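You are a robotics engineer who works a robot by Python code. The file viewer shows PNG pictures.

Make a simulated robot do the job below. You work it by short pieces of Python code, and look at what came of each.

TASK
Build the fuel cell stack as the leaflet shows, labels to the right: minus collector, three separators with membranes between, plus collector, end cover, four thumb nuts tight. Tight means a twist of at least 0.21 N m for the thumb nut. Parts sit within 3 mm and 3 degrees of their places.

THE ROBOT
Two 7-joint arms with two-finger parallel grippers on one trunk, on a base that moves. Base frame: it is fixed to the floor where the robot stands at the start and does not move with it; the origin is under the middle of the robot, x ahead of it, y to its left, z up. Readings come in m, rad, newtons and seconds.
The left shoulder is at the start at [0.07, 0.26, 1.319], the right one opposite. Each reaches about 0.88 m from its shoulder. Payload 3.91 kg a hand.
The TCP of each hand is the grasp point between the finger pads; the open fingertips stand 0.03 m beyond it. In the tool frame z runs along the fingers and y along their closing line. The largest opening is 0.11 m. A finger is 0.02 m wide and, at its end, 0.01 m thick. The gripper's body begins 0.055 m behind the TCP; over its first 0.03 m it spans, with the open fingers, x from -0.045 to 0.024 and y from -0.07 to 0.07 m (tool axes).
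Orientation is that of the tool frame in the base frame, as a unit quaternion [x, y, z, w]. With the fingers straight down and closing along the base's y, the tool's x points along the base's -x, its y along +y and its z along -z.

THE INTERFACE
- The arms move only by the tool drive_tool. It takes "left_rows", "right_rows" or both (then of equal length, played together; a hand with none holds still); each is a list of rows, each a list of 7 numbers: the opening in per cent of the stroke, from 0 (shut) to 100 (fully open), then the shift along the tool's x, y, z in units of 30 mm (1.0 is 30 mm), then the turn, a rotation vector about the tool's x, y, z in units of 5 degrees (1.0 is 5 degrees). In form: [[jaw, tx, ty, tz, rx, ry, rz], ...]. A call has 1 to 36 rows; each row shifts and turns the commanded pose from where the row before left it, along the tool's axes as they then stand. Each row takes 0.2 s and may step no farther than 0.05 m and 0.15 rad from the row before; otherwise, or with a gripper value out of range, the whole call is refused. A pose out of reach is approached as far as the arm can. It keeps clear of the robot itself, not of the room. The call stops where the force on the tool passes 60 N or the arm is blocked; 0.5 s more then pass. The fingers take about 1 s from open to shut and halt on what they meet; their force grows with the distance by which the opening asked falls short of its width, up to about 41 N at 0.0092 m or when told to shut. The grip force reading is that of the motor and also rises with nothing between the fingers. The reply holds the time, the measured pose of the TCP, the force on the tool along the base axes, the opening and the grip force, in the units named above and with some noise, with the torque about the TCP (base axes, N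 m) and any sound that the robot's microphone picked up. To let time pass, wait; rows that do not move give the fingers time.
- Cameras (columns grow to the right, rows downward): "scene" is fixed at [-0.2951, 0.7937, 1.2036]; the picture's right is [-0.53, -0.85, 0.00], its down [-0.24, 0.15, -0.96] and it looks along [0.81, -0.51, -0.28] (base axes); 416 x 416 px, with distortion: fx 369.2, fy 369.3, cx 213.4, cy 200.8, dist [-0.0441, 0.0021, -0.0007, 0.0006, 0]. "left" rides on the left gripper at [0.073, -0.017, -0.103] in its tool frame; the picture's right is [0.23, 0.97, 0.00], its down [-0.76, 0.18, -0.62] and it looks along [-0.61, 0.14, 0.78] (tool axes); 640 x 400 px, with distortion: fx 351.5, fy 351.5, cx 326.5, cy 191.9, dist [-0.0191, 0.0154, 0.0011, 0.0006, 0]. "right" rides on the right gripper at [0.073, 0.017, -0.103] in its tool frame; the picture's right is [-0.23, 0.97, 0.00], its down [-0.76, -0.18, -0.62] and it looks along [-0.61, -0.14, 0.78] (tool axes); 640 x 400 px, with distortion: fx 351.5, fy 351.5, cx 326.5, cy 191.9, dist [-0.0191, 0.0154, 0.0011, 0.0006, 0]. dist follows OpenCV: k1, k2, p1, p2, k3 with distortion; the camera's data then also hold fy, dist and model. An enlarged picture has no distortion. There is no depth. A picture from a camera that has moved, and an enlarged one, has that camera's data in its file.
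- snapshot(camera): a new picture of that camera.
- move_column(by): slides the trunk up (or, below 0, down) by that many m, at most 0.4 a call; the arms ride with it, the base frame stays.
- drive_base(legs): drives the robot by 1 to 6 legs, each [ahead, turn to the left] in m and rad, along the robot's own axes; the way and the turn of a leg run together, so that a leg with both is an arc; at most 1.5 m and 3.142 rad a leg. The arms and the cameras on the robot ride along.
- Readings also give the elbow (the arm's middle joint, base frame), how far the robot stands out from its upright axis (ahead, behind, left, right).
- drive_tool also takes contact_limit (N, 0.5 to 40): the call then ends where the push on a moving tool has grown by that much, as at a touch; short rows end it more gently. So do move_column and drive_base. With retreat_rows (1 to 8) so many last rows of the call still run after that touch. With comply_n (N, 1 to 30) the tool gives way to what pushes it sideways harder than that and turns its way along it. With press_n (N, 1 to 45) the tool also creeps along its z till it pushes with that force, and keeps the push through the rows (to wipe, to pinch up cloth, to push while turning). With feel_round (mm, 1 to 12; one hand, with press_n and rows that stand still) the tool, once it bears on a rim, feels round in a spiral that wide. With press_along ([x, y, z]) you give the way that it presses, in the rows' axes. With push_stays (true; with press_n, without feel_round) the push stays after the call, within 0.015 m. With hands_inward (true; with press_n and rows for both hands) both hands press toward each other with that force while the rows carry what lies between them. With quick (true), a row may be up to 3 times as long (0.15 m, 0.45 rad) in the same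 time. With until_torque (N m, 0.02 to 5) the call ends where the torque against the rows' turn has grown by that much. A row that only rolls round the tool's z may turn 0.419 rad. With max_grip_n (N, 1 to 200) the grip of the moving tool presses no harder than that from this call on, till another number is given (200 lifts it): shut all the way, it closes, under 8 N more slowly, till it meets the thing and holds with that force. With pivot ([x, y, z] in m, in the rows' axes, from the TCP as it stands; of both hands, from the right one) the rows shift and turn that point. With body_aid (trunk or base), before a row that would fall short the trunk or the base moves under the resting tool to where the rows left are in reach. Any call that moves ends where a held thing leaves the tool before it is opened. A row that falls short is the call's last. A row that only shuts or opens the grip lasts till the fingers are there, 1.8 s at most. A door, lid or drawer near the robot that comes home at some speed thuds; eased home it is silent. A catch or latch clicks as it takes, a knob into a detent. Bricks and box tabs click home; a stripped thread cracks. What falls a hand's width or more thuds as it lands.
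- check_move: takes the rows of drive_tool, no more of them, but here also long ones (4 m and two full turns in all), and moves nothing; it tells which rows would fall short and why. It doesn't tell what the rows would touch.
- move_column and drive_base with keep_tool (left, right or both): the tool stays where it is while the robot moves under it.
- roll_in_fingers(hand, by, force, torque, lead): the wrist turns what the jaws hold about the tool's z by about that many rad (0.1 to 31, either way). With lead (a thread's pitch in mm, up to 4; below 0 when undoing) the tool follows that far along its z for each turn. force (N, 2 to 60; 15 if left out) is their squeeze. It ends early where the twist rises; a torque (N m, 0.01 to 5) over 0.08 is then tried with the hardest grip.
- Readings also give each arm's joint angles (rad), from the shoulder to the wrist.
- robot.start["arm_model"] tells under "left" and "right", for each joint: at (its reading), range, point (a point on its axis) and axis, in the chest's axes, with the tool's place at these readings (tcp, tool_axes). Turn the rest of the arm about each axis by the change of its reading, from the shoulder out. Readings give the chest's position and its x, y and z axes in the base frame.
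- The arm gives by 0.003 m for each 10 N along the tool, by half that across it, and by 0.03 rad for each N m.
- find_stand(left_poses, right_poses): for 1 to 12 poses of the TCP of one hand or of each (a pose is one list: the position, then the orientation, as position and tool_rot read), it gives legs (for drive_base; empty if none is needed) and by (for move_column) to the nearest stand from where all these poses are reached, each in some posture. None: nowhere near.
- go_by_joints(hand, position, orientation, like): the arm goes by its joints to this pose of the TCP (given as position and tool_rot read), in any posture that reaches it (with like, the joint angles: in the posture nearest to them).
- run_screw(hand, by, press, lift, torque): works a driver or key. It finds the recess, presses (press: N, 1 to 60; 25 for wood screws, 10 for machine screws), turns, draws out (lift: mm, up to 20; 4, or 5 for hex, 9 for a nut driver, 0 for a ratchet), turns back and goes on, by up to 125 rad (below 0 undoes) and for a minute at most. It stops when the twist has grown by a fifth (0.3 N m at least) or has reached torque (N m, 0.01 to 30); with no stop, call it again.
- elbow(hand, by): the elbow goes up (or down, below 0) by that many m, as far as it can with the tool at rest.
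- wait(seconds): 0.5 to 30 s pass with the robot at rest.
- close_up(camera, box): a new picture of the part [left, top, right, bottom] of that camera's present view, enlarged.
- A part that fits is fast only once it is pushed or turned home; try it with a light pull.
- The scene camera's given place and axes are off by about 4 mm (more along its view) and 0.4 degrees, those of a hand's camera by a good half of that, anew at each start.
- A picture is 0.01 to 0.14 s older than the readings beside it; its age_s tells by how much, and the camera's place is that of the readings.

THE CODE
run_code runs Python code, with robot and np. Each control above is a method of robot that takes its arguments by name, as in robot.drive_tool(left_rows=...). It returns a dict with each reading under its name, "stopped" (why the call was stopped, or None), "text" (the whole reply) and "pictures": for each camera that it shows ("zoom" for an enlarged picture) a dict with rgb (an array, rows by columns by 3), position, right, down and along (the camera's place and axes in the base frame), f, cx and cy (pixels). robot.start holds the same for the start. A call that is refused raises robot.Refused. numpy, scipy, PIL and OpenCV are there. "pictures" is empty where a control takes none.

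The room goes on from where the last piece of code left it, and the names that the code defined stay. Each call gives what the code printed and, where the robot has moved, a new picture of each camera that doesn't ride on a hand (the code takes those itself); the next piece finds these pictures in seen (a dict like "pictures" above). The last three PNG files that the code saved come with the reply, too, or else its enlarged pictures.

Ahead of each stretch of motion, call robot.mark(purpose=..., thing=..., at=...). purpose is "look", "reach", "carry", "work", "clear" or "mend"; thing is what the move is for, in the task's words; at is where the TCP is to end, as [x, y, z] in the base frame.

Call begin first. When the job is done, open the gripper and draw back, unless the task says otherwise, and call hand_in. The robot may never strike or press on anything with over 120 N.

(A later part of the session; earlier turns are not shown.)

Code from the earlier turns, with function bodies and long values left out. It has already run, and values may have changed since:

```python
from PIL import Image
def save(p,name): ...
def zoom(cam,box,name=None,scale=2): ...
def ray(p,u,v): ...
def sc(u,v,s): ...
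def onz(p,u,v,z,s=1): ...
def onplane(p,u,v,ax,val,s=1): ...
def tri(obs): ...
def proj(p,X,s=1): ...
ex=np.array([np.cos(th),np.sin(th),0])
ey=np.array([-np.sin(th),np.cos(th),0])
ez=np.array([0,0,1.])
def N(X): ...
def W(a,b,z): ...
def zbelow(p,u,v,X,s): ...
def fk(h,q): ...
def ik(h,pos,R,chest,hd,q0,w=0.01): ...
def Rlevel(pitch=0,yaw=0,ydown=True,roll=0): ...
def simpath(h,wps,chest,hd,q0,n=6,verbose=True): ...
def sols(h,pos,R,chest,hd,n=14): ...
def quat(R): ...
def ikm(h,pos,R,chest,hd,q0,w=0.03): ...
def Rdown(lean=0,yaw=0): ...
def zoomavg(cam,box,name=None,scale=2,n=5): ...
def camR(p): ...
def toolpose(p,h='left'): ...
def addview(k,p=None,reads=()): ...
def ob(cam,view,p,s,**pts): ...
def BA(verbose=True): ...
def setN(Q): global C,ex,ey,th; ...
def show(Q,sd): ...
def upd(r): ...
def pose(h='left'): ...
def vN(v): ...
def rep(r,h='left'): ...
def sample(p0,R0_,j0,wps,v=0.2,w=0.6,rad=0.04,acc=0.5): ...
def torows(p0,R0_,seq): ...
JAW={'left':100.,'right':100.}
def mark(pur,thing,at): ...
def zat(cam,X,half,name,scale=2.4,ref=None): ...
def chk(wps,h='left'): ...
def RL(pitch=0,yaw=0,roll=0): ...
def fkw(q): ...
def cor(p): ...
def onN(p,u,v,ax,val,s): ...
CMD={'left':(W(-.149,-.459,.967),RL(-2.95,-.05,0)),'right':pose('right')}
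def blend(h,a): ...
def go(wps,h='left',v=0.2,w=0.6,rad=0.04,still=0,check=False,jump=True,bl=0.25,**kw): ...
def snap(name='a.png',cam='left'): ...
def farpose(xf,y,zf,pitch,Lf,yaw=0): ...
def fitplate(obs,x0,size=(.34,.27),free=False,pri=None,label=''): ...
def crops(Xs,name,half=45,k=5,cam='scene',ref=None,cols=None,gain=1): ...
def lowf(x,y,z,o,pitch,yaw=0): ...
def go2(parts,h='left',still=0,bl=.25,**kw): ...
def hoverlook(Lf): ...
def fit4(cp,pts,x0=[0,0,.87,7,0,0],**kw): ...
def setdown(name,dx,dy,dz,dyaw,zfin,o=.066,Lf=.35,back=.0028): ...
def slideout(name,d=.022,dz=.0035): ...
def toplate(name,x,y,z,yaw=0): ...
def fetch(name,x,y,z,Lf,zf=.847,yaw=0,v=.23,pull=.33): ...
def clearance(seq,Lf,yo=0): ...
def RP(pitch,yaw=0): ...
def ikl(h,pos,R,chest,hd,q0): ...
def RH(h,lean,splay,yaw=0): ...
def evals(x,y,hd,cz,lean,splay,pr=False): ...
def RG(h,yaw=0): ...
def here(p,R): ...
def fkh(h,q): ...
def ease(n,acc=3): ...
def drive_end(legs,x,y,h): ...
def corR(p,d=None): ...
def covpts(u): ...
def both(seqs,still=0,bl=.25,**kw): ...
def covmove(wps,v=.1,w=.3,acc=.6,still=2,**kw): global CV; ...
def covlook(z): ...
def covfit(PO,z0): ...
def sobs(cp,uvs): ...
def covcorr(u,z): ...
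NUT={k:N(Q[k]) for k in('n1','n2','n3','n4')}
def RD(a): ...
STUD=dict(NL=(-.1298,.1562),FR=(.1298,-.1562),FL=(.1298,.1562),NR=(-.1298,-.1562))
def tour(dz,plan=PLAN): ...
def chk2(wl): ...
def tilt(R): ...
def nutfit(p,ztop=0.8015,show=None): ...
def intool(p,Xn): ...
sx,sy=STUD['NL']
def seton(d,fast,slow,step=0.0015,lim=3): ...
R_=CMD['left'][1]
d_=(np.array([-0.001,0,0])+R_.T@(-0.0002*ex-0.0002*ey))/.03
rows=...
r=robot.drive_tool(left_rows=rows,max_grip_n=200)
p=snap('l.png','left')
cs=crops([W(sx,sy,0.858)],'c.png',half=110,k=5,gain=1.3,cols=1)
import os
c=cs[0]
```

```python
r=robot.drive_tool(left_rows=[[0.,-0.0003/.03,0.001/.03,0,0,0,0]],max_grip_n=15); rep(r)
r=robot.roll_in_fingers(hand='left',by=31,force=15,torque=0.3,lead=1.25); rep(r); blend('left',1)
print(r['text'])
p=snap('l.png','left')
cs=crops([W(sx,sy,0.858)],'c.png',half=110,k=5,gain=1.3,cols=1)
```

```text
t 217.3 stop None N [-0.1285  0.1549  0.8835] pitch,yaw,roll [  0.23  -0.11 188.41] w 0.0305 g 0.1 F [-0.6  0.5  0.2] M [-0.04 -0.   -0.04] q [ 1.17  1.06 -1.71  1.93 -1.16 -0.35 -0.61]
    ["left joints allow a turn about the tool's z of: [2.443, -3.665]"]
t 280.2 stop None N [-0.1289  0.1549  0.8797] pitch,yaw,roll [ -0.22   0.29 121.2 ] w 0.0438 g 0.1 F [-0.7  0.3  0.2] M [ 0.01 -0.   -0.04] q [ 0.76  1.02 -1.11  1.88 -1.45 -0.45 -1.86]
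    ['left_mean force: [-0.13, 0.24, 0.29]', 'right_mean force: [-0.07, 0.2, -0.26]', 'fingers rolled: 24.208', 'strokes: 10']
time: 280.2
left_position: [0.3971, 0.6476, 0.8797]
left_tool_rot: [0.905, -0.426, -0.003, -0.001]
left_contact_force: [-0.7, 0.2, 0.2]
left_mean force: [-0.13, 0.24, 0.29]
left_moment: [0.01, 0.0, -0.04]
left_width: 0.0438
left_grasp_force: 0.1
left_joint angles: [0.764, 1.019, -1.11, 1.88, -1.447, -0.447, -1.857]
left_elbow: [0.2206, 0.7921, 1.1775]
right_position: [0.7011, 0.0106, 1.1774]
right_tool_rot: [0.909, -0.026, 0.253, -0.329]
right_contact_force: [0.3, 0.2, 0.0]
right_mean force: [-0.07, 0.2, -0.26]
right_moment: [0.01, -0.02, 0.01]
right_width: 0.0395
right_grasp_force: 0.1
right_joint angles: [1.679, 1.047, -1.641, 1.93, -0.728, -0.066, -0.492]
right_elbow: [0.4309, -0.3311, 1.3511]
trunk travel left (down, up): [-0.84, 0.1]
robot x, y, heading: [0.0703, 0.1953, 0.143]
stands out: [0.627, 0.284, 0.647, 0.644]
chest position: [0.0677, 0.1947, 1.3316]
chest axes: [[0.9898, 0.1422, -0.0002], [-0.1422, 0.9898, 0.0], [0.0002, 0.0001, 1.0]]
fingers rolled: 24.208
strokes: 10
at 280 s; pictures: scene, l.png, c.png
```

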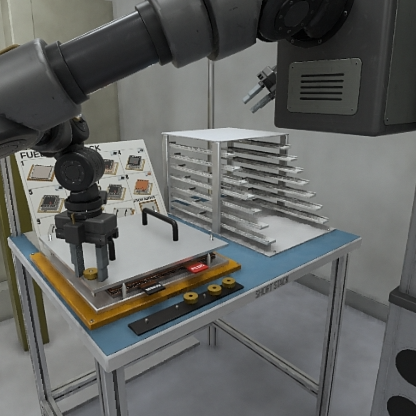

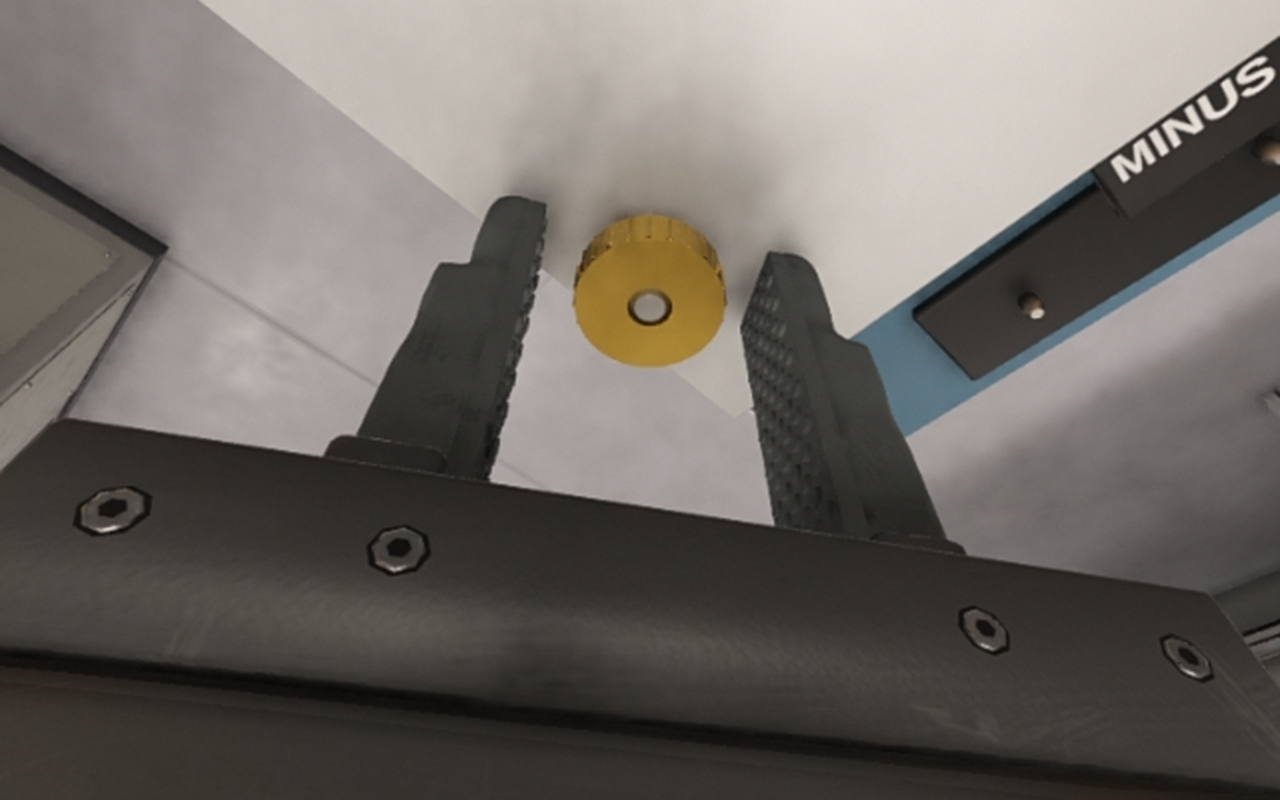

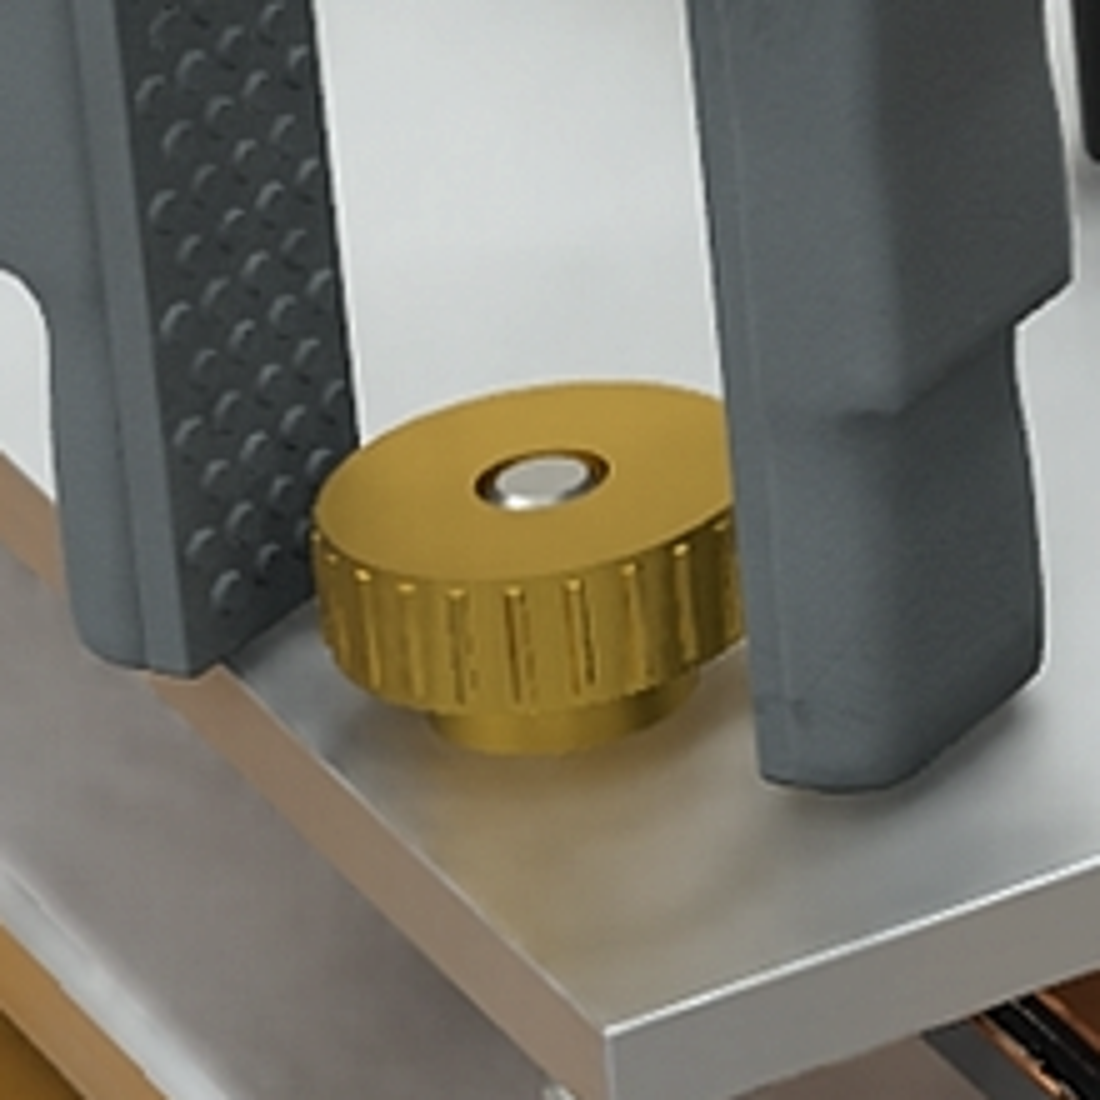

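```python
r=robot.roll_in_fingers(hand='left',by=10,force=15,torque=0.3,lead=1.25); rep(r); blend('left',1)
p=snap('l.png','left')
cs=crops([W(sx,sy,0.858)],'c.png',half=110,k=5,gain=1.3,cols=1)
```

```text
t 310.2 stop None N [-0.1291  0.1572  0.8773] pitch,yaw,roll [-0.15  0.18 88.51] w 0.0433 g 0.0 F [-0.1 -0.8  0.5] M [0.02 0.02 0.02] q [ 0.78  1.03 -1.15  1.88 -1.42 -0.44 -2.43]
    ['left_mean force: [-0.15, 0.35, 1.09]', 'right_mean force: [0.02, 0.11, -0.01]', 'fingers rolled: 10.001', 'strokes: 4']
at 310 s; pictures: scene, l.png, c.png
```

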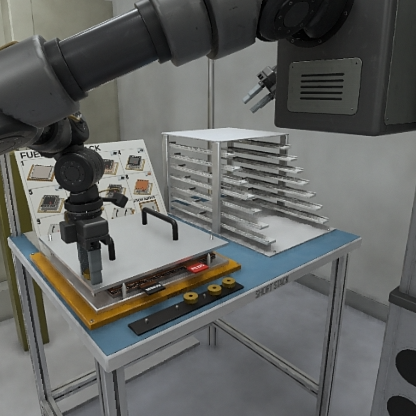

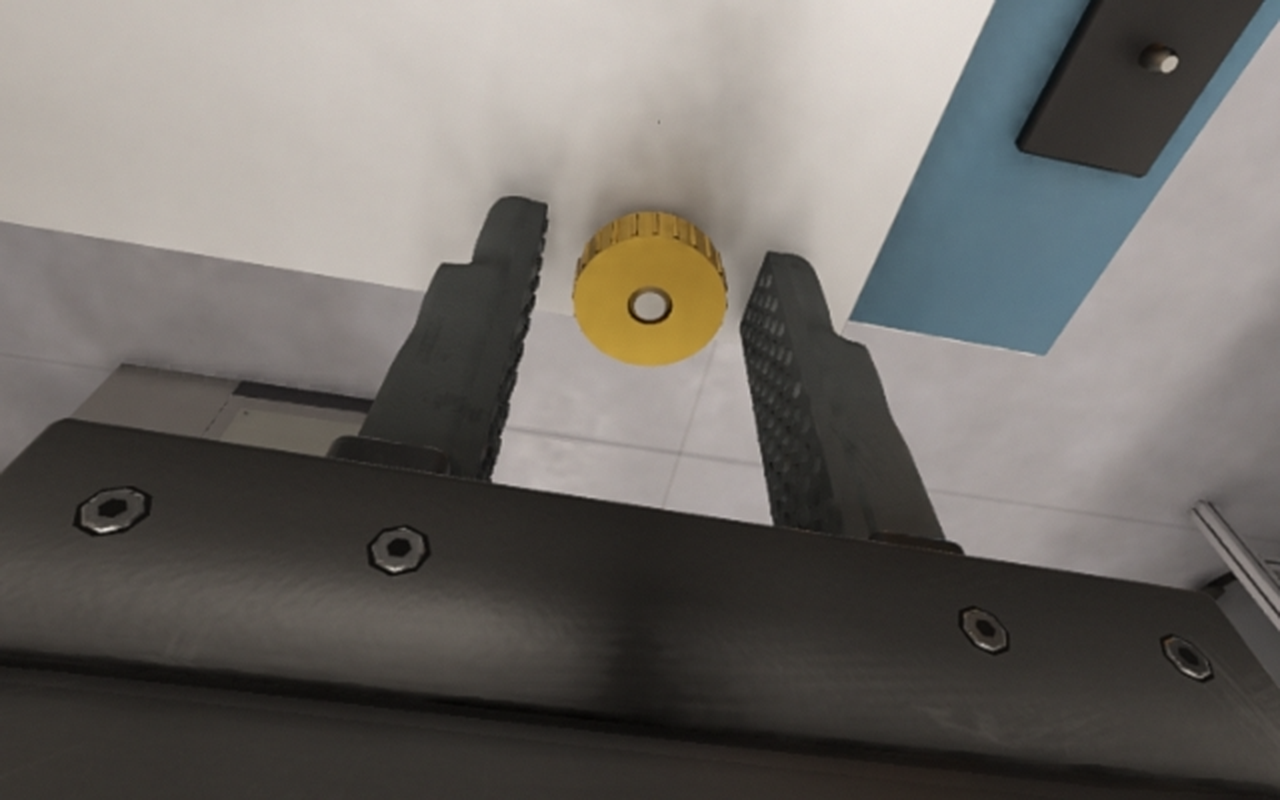

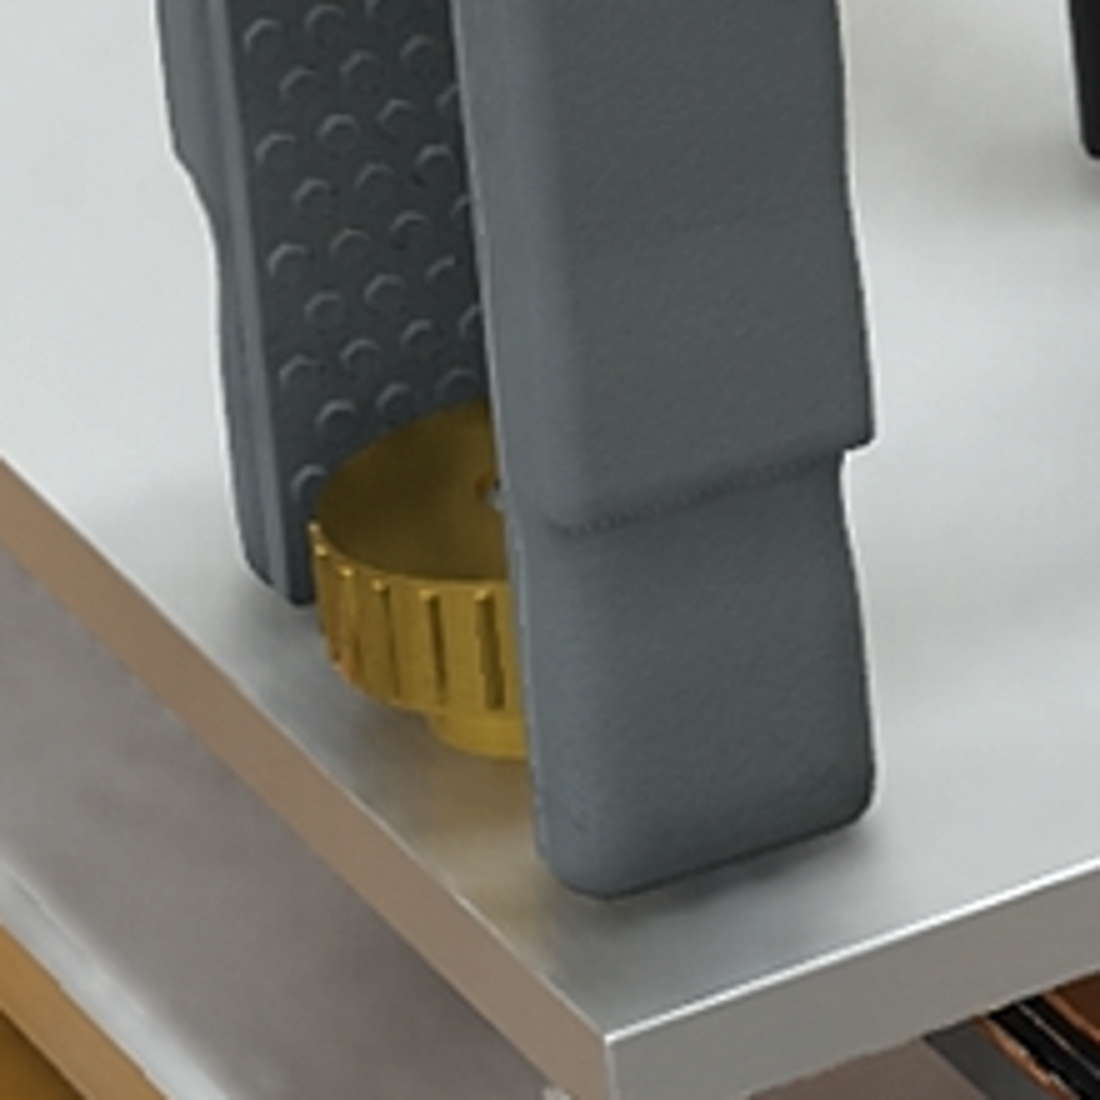

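```python
cp=covlook(.848)
z=zoomavg('left',[270,80,380,190],'z.png',scale=2,n=3)
print([k for k in r.keys()])
```

```text
['stopped', 'text', 'time', 'left_position', 'left_tool_rot', 'left_contact_force', 'left_mean force', 'left_moment', 'left_width', 'left_grasp_force', 'left_joint angles', 'left_elbow', 'right_position', 'right_tool_rot', 'right_contact_force', 'right_mean force', 'right_moment', 'right_width', 'right_grasp_force', 'right_joint angles', 'right_elbow', 'trunk travel left (down, up)', 'robot x, y, heading', 'stands out', 'chest position', 'chest axes', 'fingers rolled', 'strokes', 'pictures']
at 310 s; pictures: a.png, z.png
```

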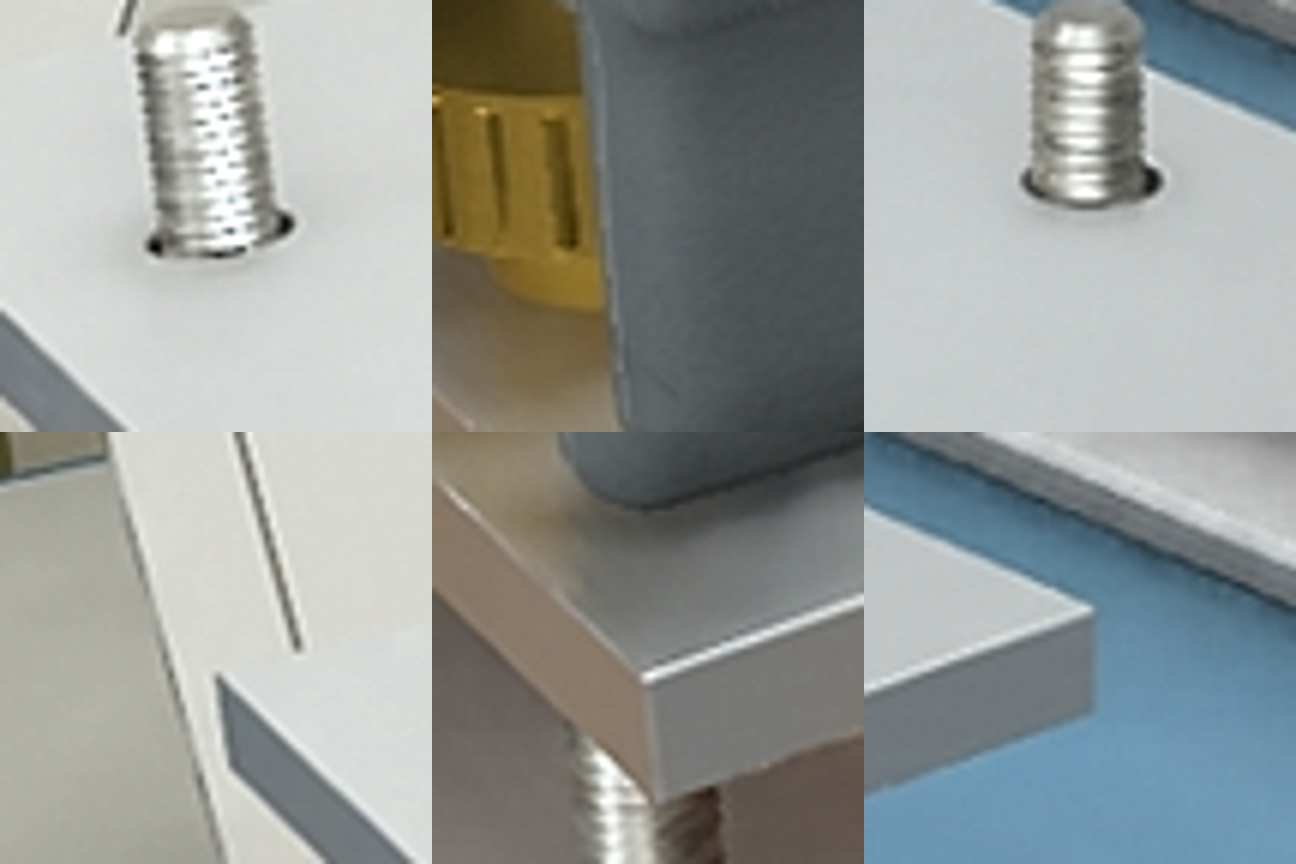

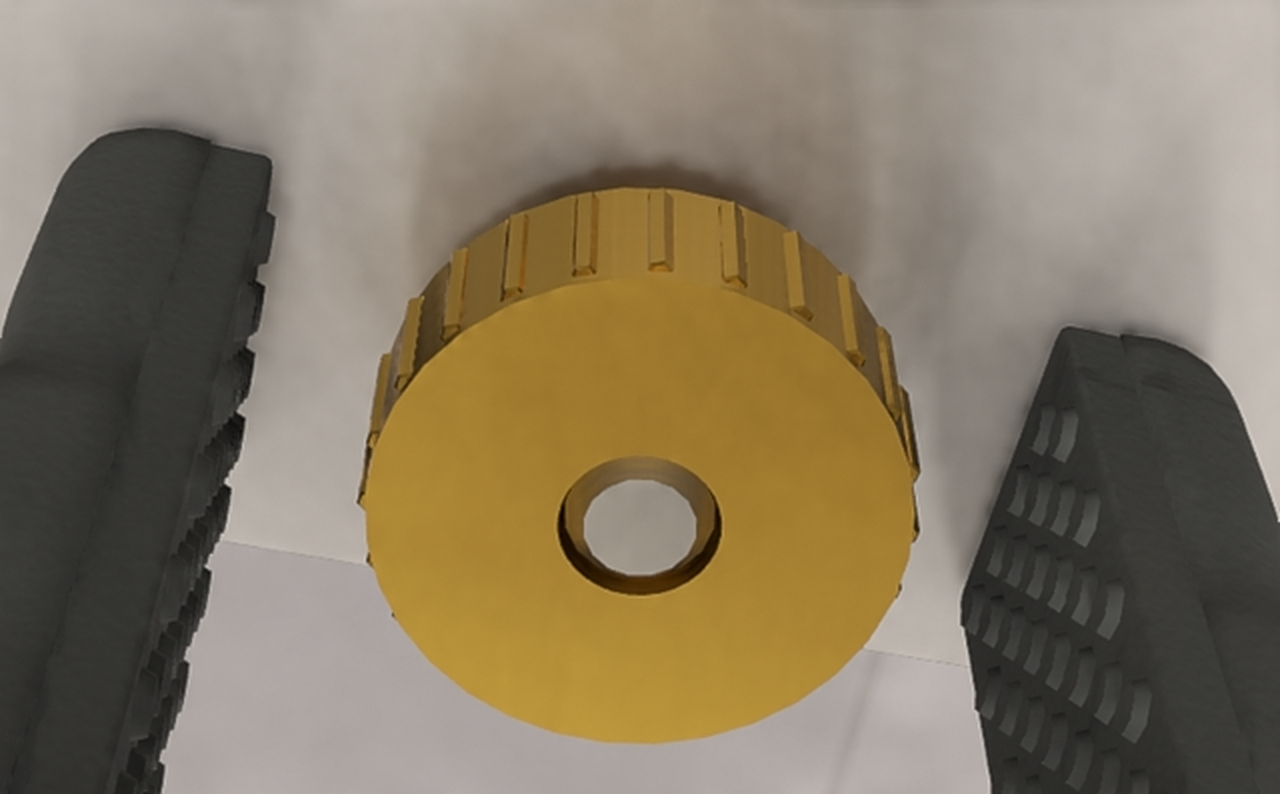

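```python
mark('mend','first thumb nut',W(sx,sy,0.880))
def nrlook(name='a.png'):
    return crops([W(-.175,-.172,.848),W(-.175,.172,.848),W(-.13,.156,.858)],name,half=54,k=4,gain=1.3,cols=3)
r=robot.drive_tool(left_rows=[[39.,0.0005/.03,0,-0.002/.03,0,0,-1.5],[34.,0.0011/.03,-0.0002/.03,-0.0015/.03,0,0,-1.5],[32.,0,0,0,0,0,-2],[0.]*7],max_grip_n=200); rep(r)
p=snap('l.png','left')
```

```text
t 311.7 stop None N [-0.1284  0.1528  0.8828] pitch,yaw,roll [ -0.11   0.23 113.72] w 0.0277 g 41.4 F [-0.3  0.8  0.3] M [ 0.03 -0.03  0.01] q [ 0.95  1.05 -1.38  1.9  -1.32 -0.4  -1.95]
    ["left joints allow a turn about the tool's z of: [1.047, -4.887]"]
at 312 s; pictures: scene, l.png
```

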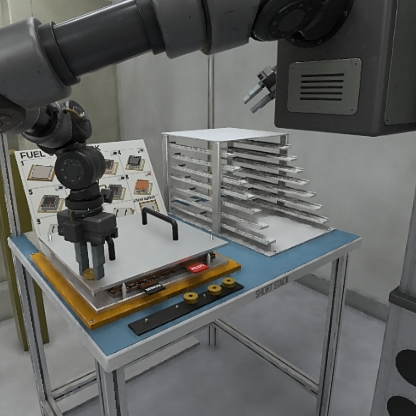

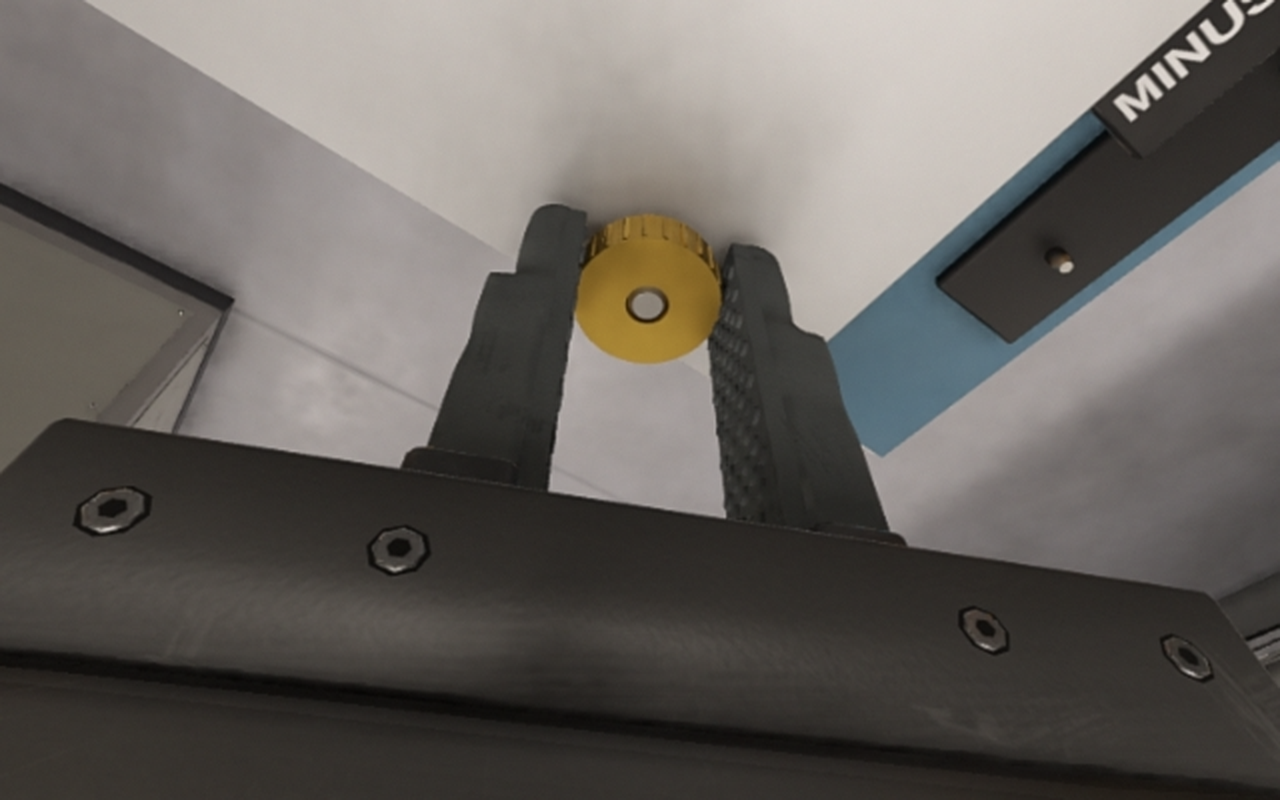

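```python
nrlook('a.png')
r=robot.drive_tool(left_rows=[[0.,0,0,0,0,0,-a_] for a_ in (0.6,1,1,1)]); rep(r)
nrlook('b.png')
im=Image.new('RGB',(1296,864)); im.paste(Image.open('a.png'),(0,0)); im.paste(Image.open('b.png'),(0,432)); os.remove('a.png'); os.remove('b.png'); im.save('c.png')
```

```text
t 312.9 stop None N [-0.128   0.153   0.8827] pitch,yaw,roll [ -0.05   0.16 131.12] w 0.0274 g 41.2 F [ 2.   1.4 -0.3] M [ 0.02 -0.01 -0.31] q [ 0.99  1.05 -1.44  1.91 -1.29 -0.39 -1.64]
    ["left joints allow a turn about the tool's z of: [1.396, -4.538]"]
at 313 s; pictures: scene, c.png
```

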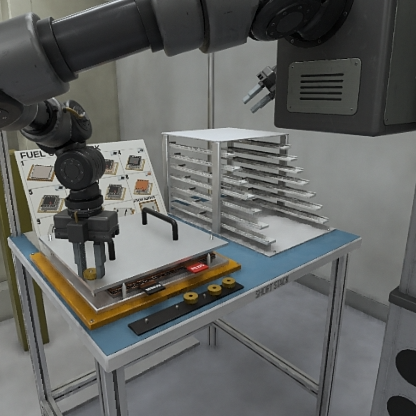

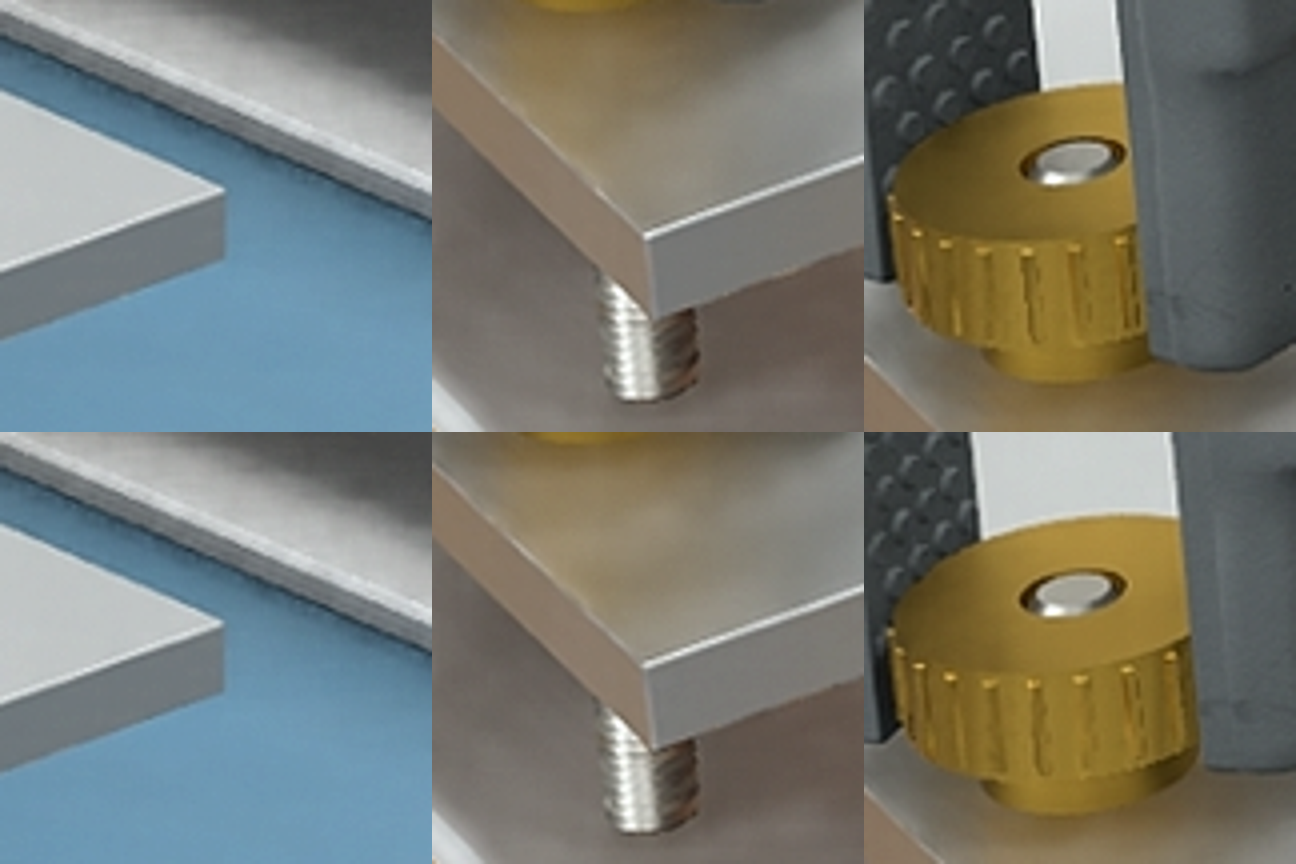

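```python
def stack(ims,name):
    im=Image.new('RGB',(ims[0].width,sum(i.height for i in ims))); y_=0
    for i in ims: im.paste(i,(0,y_)); y_+=i.height
    im.save(name)
def nr():
    nrlook('a.png'); im=Image.open('a.png').copy(); os.remove('a.png'); return im
r=robot.drive_tool(left_rows=[[0.,0,0,0,0,0,-a_] for a_ in (1.5,2,2,1.5)]); rep(r)
stack([nr()],'c.png')
```

```text
t 314.0 stop None N [-0.1265  0.1543  0.8821] pitch,yaw,roll [  0.25   0.07 165.77] w 0.0274 g 40.7 F [3.7 3.2 1.4] M [-0.01 -0.03 -0.39] q [ 1.01  1.06 -1.47  1.91 -1.27 -0.39 -1.03]
    ["left joints allow a turn about the tool's z of: [1.92, -4.014]"]
at 314 s; pictures: scene, c.png
```

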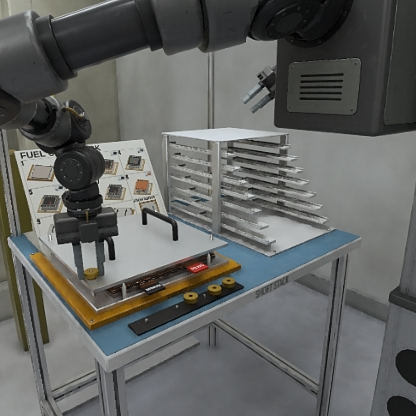

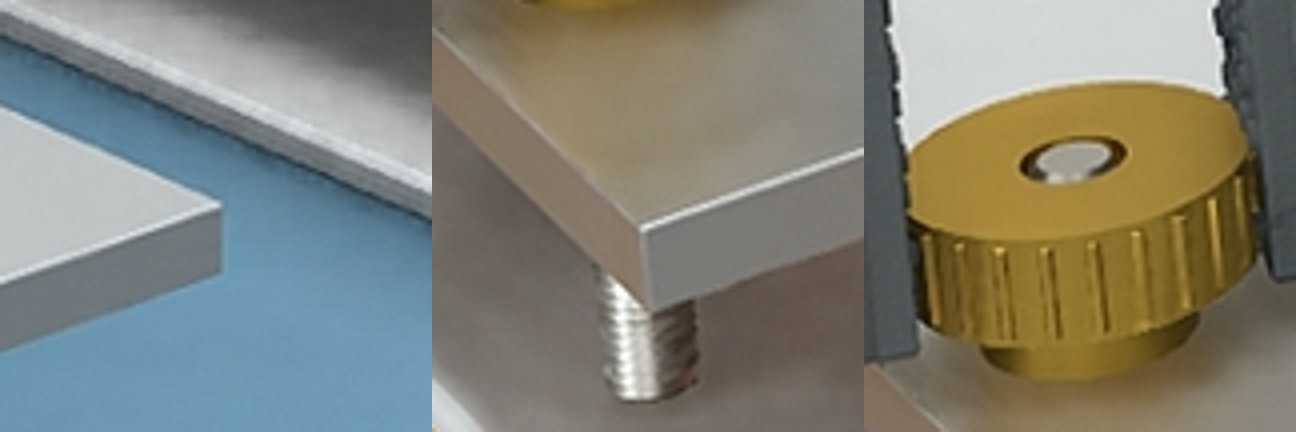

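```python
R_=pose('left')[1]; d_=R_.T@(0.0005*ex+0.0005*ey)/.03/4
r=robot.drive_tool(left_rows=[[0.,float(d_[0]),float(d_[1]),0,0,0,-a_] for a_ in (1.5,1.7,1.7,1.7)]+[[0.,0,0,0,0,0,-1.7]]*2,pivot=[-0.003,0,0]); rep(r)
stack([nr()],'c.png')
```

```text
t 315.5 stop None N [-0.128   0.156   0.8829] pitch,yaw,roll [ -0.05   0.22 216.03] w 0.0274 g 40.4 F [ 4.6 -2.2  0. ] M [-0.12 -0.   -0.28] q [ 0.96  1.05 -1.4   1.9  -1.31 -0.4  -0.17]
    ["left joints allow a turn about the tool's z of: [2.793, -3.142]"]
at 315 s; pictures: scene, c.png
```

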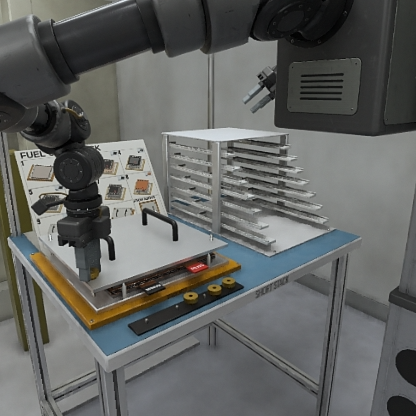

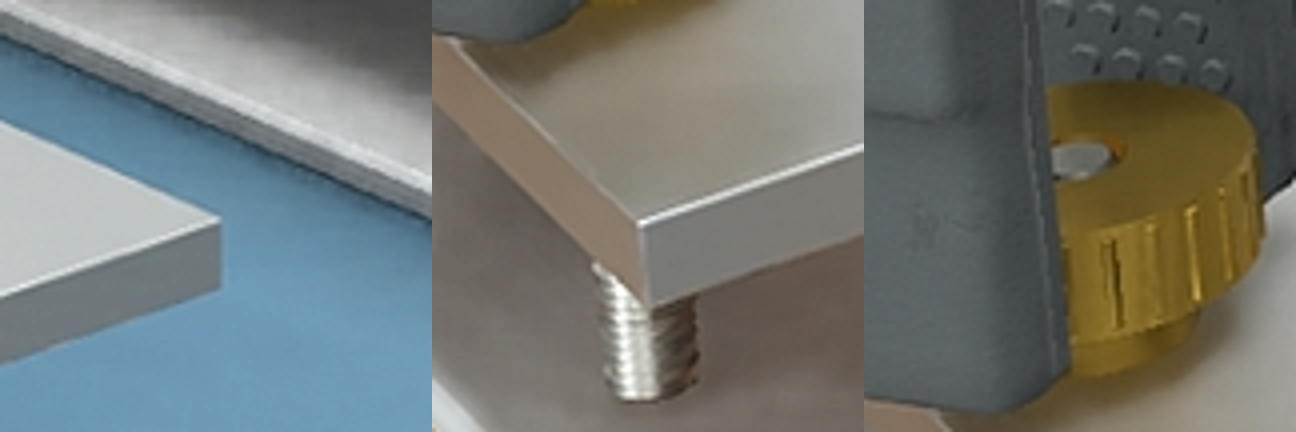

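```python
blend('left',1)
cn=crops([W(*NUT[k]) for k in ('n2','n3','n4')],'c.png',half=54,k=4,gain=1.4,cols=3)
cp=covlook(.848)
n4=NUT['n4']; fx,fy=STUD['FR']
for a0,a1 in ((290,370),(110,160)):
    chk([(W(sx,sy,0.92),RD(216)),(W(n4[0],n4[1],0.90),RD(a0)),(W(n4[0],n4[1],0.819),RD(a0)),(W(n4[0],n4[1],0.91),RD(a0)),(W(-0.15,-0.165,0.925),RD((a0*2+a1)/3)),(W(fx,fy,0.925),RD(a1)),(W(fx,fy,0.88),RD(a1))]+[(W(fx,fy,0.88),RD(a_)) for a_ in np.arange(a1-45,0,-45)])
```

```text
left hand would fall short: row 15 (row 15: joint 3, 7 at its end (1 is at the shoulder); short by 0.001 m and 0.384 rad; another posture of the arm reaches the last pose; with body_aid the robot looks for a place from which the rows are in reach)
left hand would fall short: row 10 (row 10: joint 3, 7 at its end (1 is at the shoulder); short by 0.001 m and 0.122 rad; another posture of the arm reaches the last pose; with body_aid the robot looks for a place from which the rows are in reach)
at 315 s; pictures: scene, c.png, a.png
```

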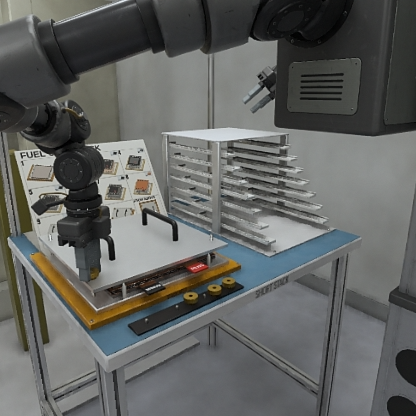

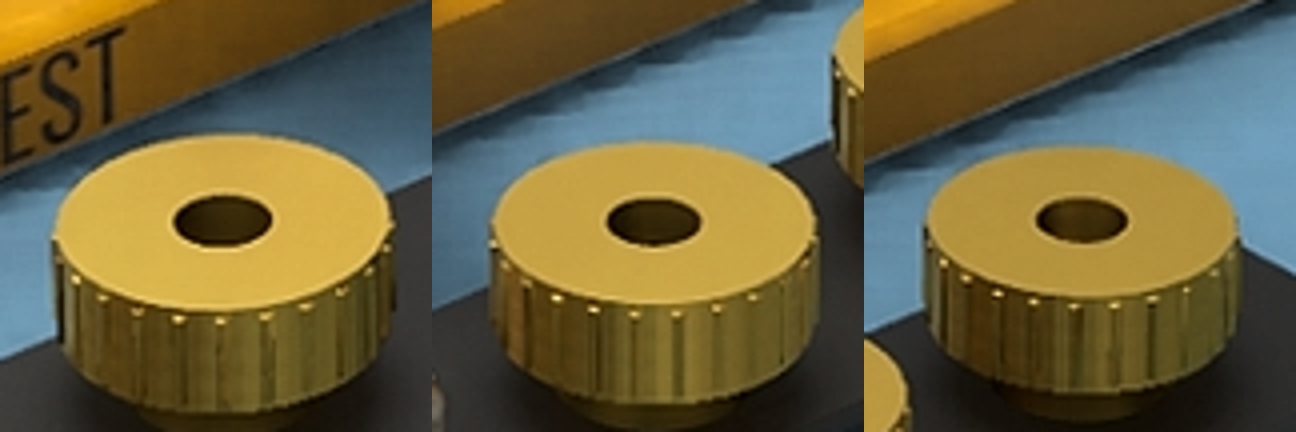

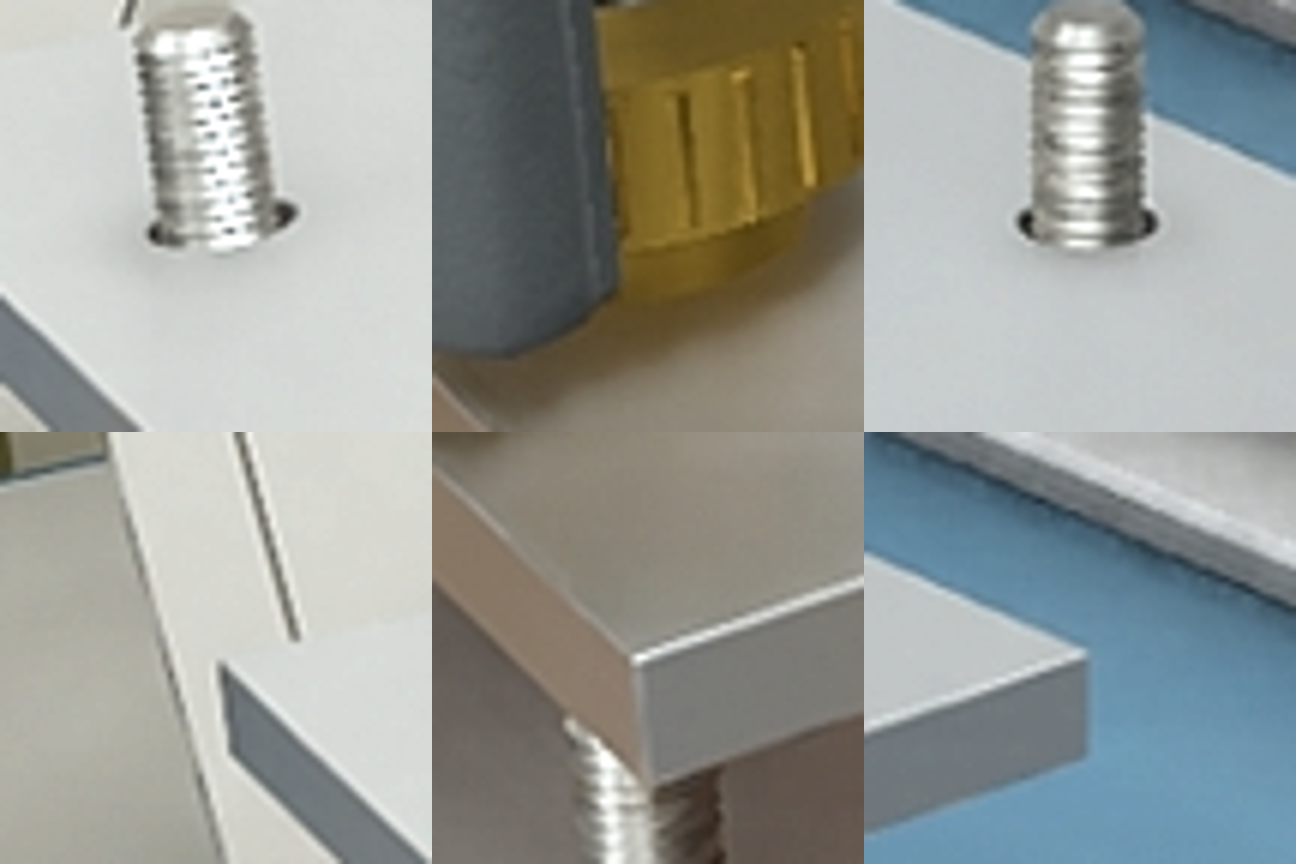

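```python
for k,cc,uv in zip(('n2','n3','n4'),cn,((223,221),(654,221),(1081,220))):
    X=onN(cc,*uv,2,0.8011,4); print(k,X,NUT[k]); NUT[k+'s']=X
n4=(NUT['n4s']+np.array([-0.25,-0.105,0.8011]))/2; print(n4)
def release(up,h='left',j=41):
    r=robot.drive_tool(left_rows=[[float(j)]+[0.]*6]); JAW['left']=j; rep(r); blend('left',1)
mark('clear','first thumb nut',W(sx,sy,0.92))
release(0)
mark('reach','second thumb nut',W(n4[0],n4[1],0.819))
p0=N(CMD['left'][0])
r=go([(W(p0[0],p0[1],0.93),RD(222),41,0.025),(W(n4[0],n4[1],0.915),RD(288),41,0.04),(W(n4[0],n4[1],0.845),RD(290),41)],v=0.18,w=0.7,bl=0.5)
p=snap('l.png','left'); print([(f,intool(p,[*f[0],0.8011])) for f in nutfit(p,0.8011) if abs(f[1]-.0143)<.001])
```

```text
n2 [-0.2468 -0.0022  0.8011] [-0.2472 -0.0013  0.8019]
n3 [-0.2535 -0.0608  0.8011] [-0.254 -0.06   0.802]
n4 [-0.2495 -0.1057  0.8011] [-0.2501 -0.105   0.8018]
[-0.2498 -0.1054  0.8011]
t 316.6 stop None N [-0.129   0.1568  0.8817] pitch,yaw,roll [  0.08   0.14 216.18] w 0.0452 g 0.1 F [-0.8 -0.1  0.8] M [-0.03  0.02  0.01] q [ 0.96  1.06 -1.4   1.9  -1.31 -0.4  -0.17]
    ['left_mean force: [0.65, -0.27, 0.27]', 'right_mean force: [0.12, -0.09, -0.46]', "left joints allow a turn about the tool's z of: [2.793, -3.142]"]
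t 319.8 stop None N [-0.2492 -0.1051  0.846 ] pitch,yaw,roll [ -0.2    0.31 290.44] w 0.0452 g 0.0 F [-0.2 -0.5 -0.4] M [ 0.01 -0.05 -0.01] q [ 1.22  0.21 -2.16  2.16 -1.19 -0.64  2.28]
    ["left joints allow a turn about the tool's z of: [5.236, -0.698]"]
[((array([-0.2494, -0.1072]), np.float64(0.0141), 0.00037), array([-0.0005, -0.0015,  0.0443])), ((array([-0.2529, -0.0615]), np.float64(0.0142), 0.00029), array([0.0436, 0.0112, 0.0445]))]
at 320 s; pictures: scene, l.png
```

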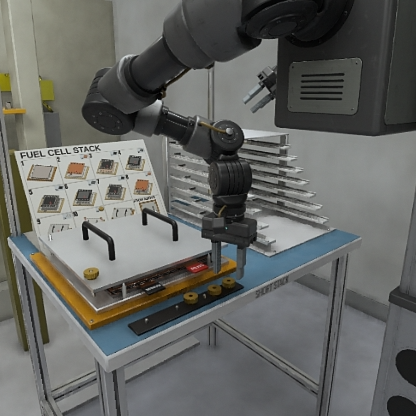

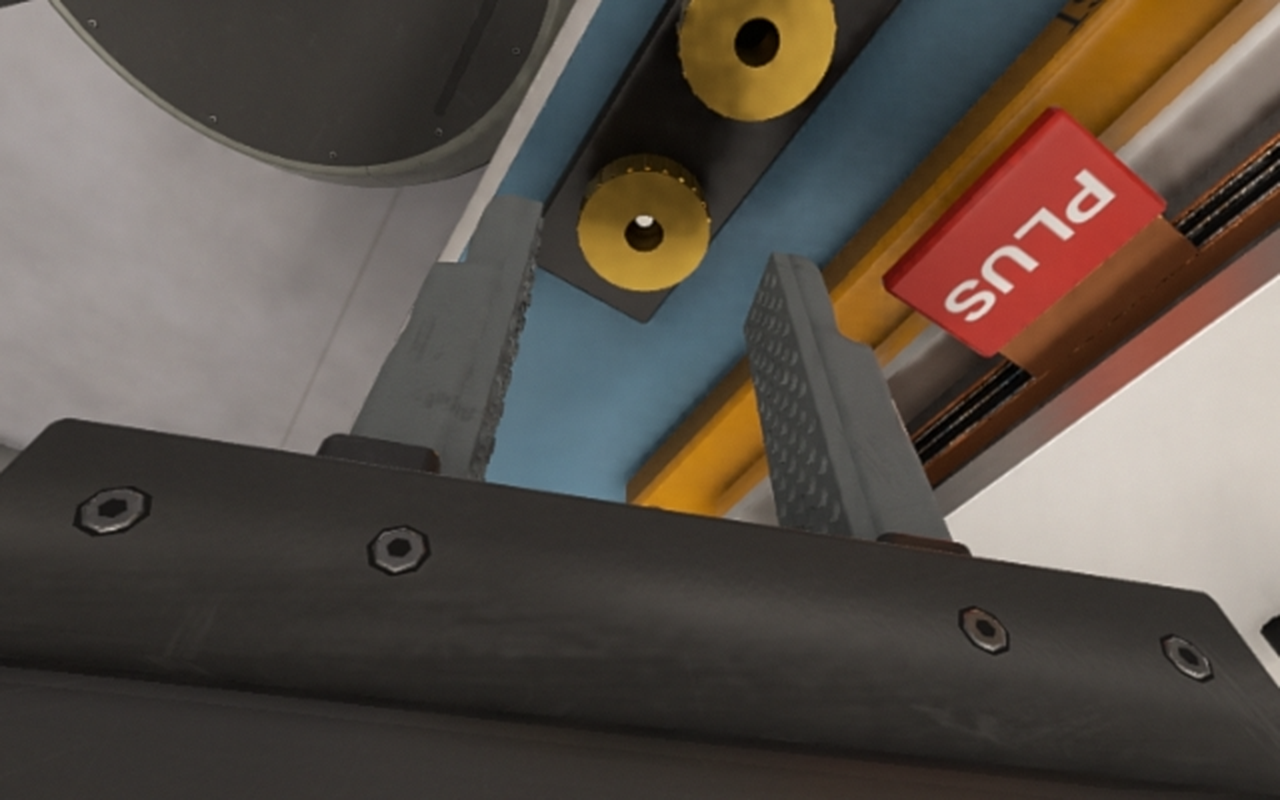

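```python
pg=W(n4[0],n4[1],0.819)-0.0004*RD(290)[:,1]
r=go([(pg,RD(290),41)],v=0.1,bl=0)
r=robot.drive_tool(left_rows=[[0.]*7],max_grip_n=20); JAW['left']=0; rep(r)
assert 0.024<r['left_width']<0.033 and np.linalg.norm(r['left_mean force'])<5
sx,sy=STUD['FR']
mark('carry','second thumb nut',W(sx,sy,0.885))
r=go([(pg+0.04*ez,RD(290),0,0.02),(W(n4[0]+.012,n4[1]-.008,0.92),RD(295),0,0.04),(W(-0.13,-0.16,0.928),RD(320),0,0.06),(W(sx,sy,0.925),RD(368),0,0.03),(W(sx,sy,0.902),RD(368),0)],v=0.18,bl=0)
p=snap(None,'left')
z=zoomavg('left',[270,80,380,190],'z.png',scale=2,n=3)
cs=crops([W(sx,sy,0.868)],'c.png',half=110,k=5,gain=1.3,cols=1)
```

```text
t 320.8 stop None N [-0.2479 -0.1057  0.8182] pitch,yaw,roll [  0.09  -0.07 290.44] w 0.0452 g 0.2 F [1.  0.4 0. ] M [-0.02 -0.02 -0.01] q [ 1.16  0.23 -2.17  2.08 -1.14 -0.68  2.18]
    ["left joints allow a turn about the tool's z of: [5.236, -0.873]"]
t 322.0 stop None N [-0.2477 -0.1059  0.8179] pitch,yaw,roll [  0.     0.   290.44] w 0.0278 g 19.4 F [0.  0.3 0.4] M [-0.   -0.01  0.05] q [ 1.16  0.23 -2.17  2.08 -1.14 -0.68  2.18]
    ['left_mean force: [0.01, 0.09, 0.13]', 'right_mean force: [-0.11, -0.19, -0.17]', "left joints allow a turn about the tool's z of: [5.236, -0.873]"]
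t 325.9 stop None N [ 0.1316 -0.1555  0.9015] pitch,yaw,roll [-0.11 -0.11  8.17] w 0.0278 g 19.4 F [-0.3  0.3 -1.2] M [ 0.02 -0.    0.01] q [ 1.37 -0.22 -2.32  0.37 -1.07  0.55  2.53]
    ["left joints allow a turn about the tool's z of: [5.934, -0.524]"]
at 326 s; pictures: scene, z.png, c.png
```

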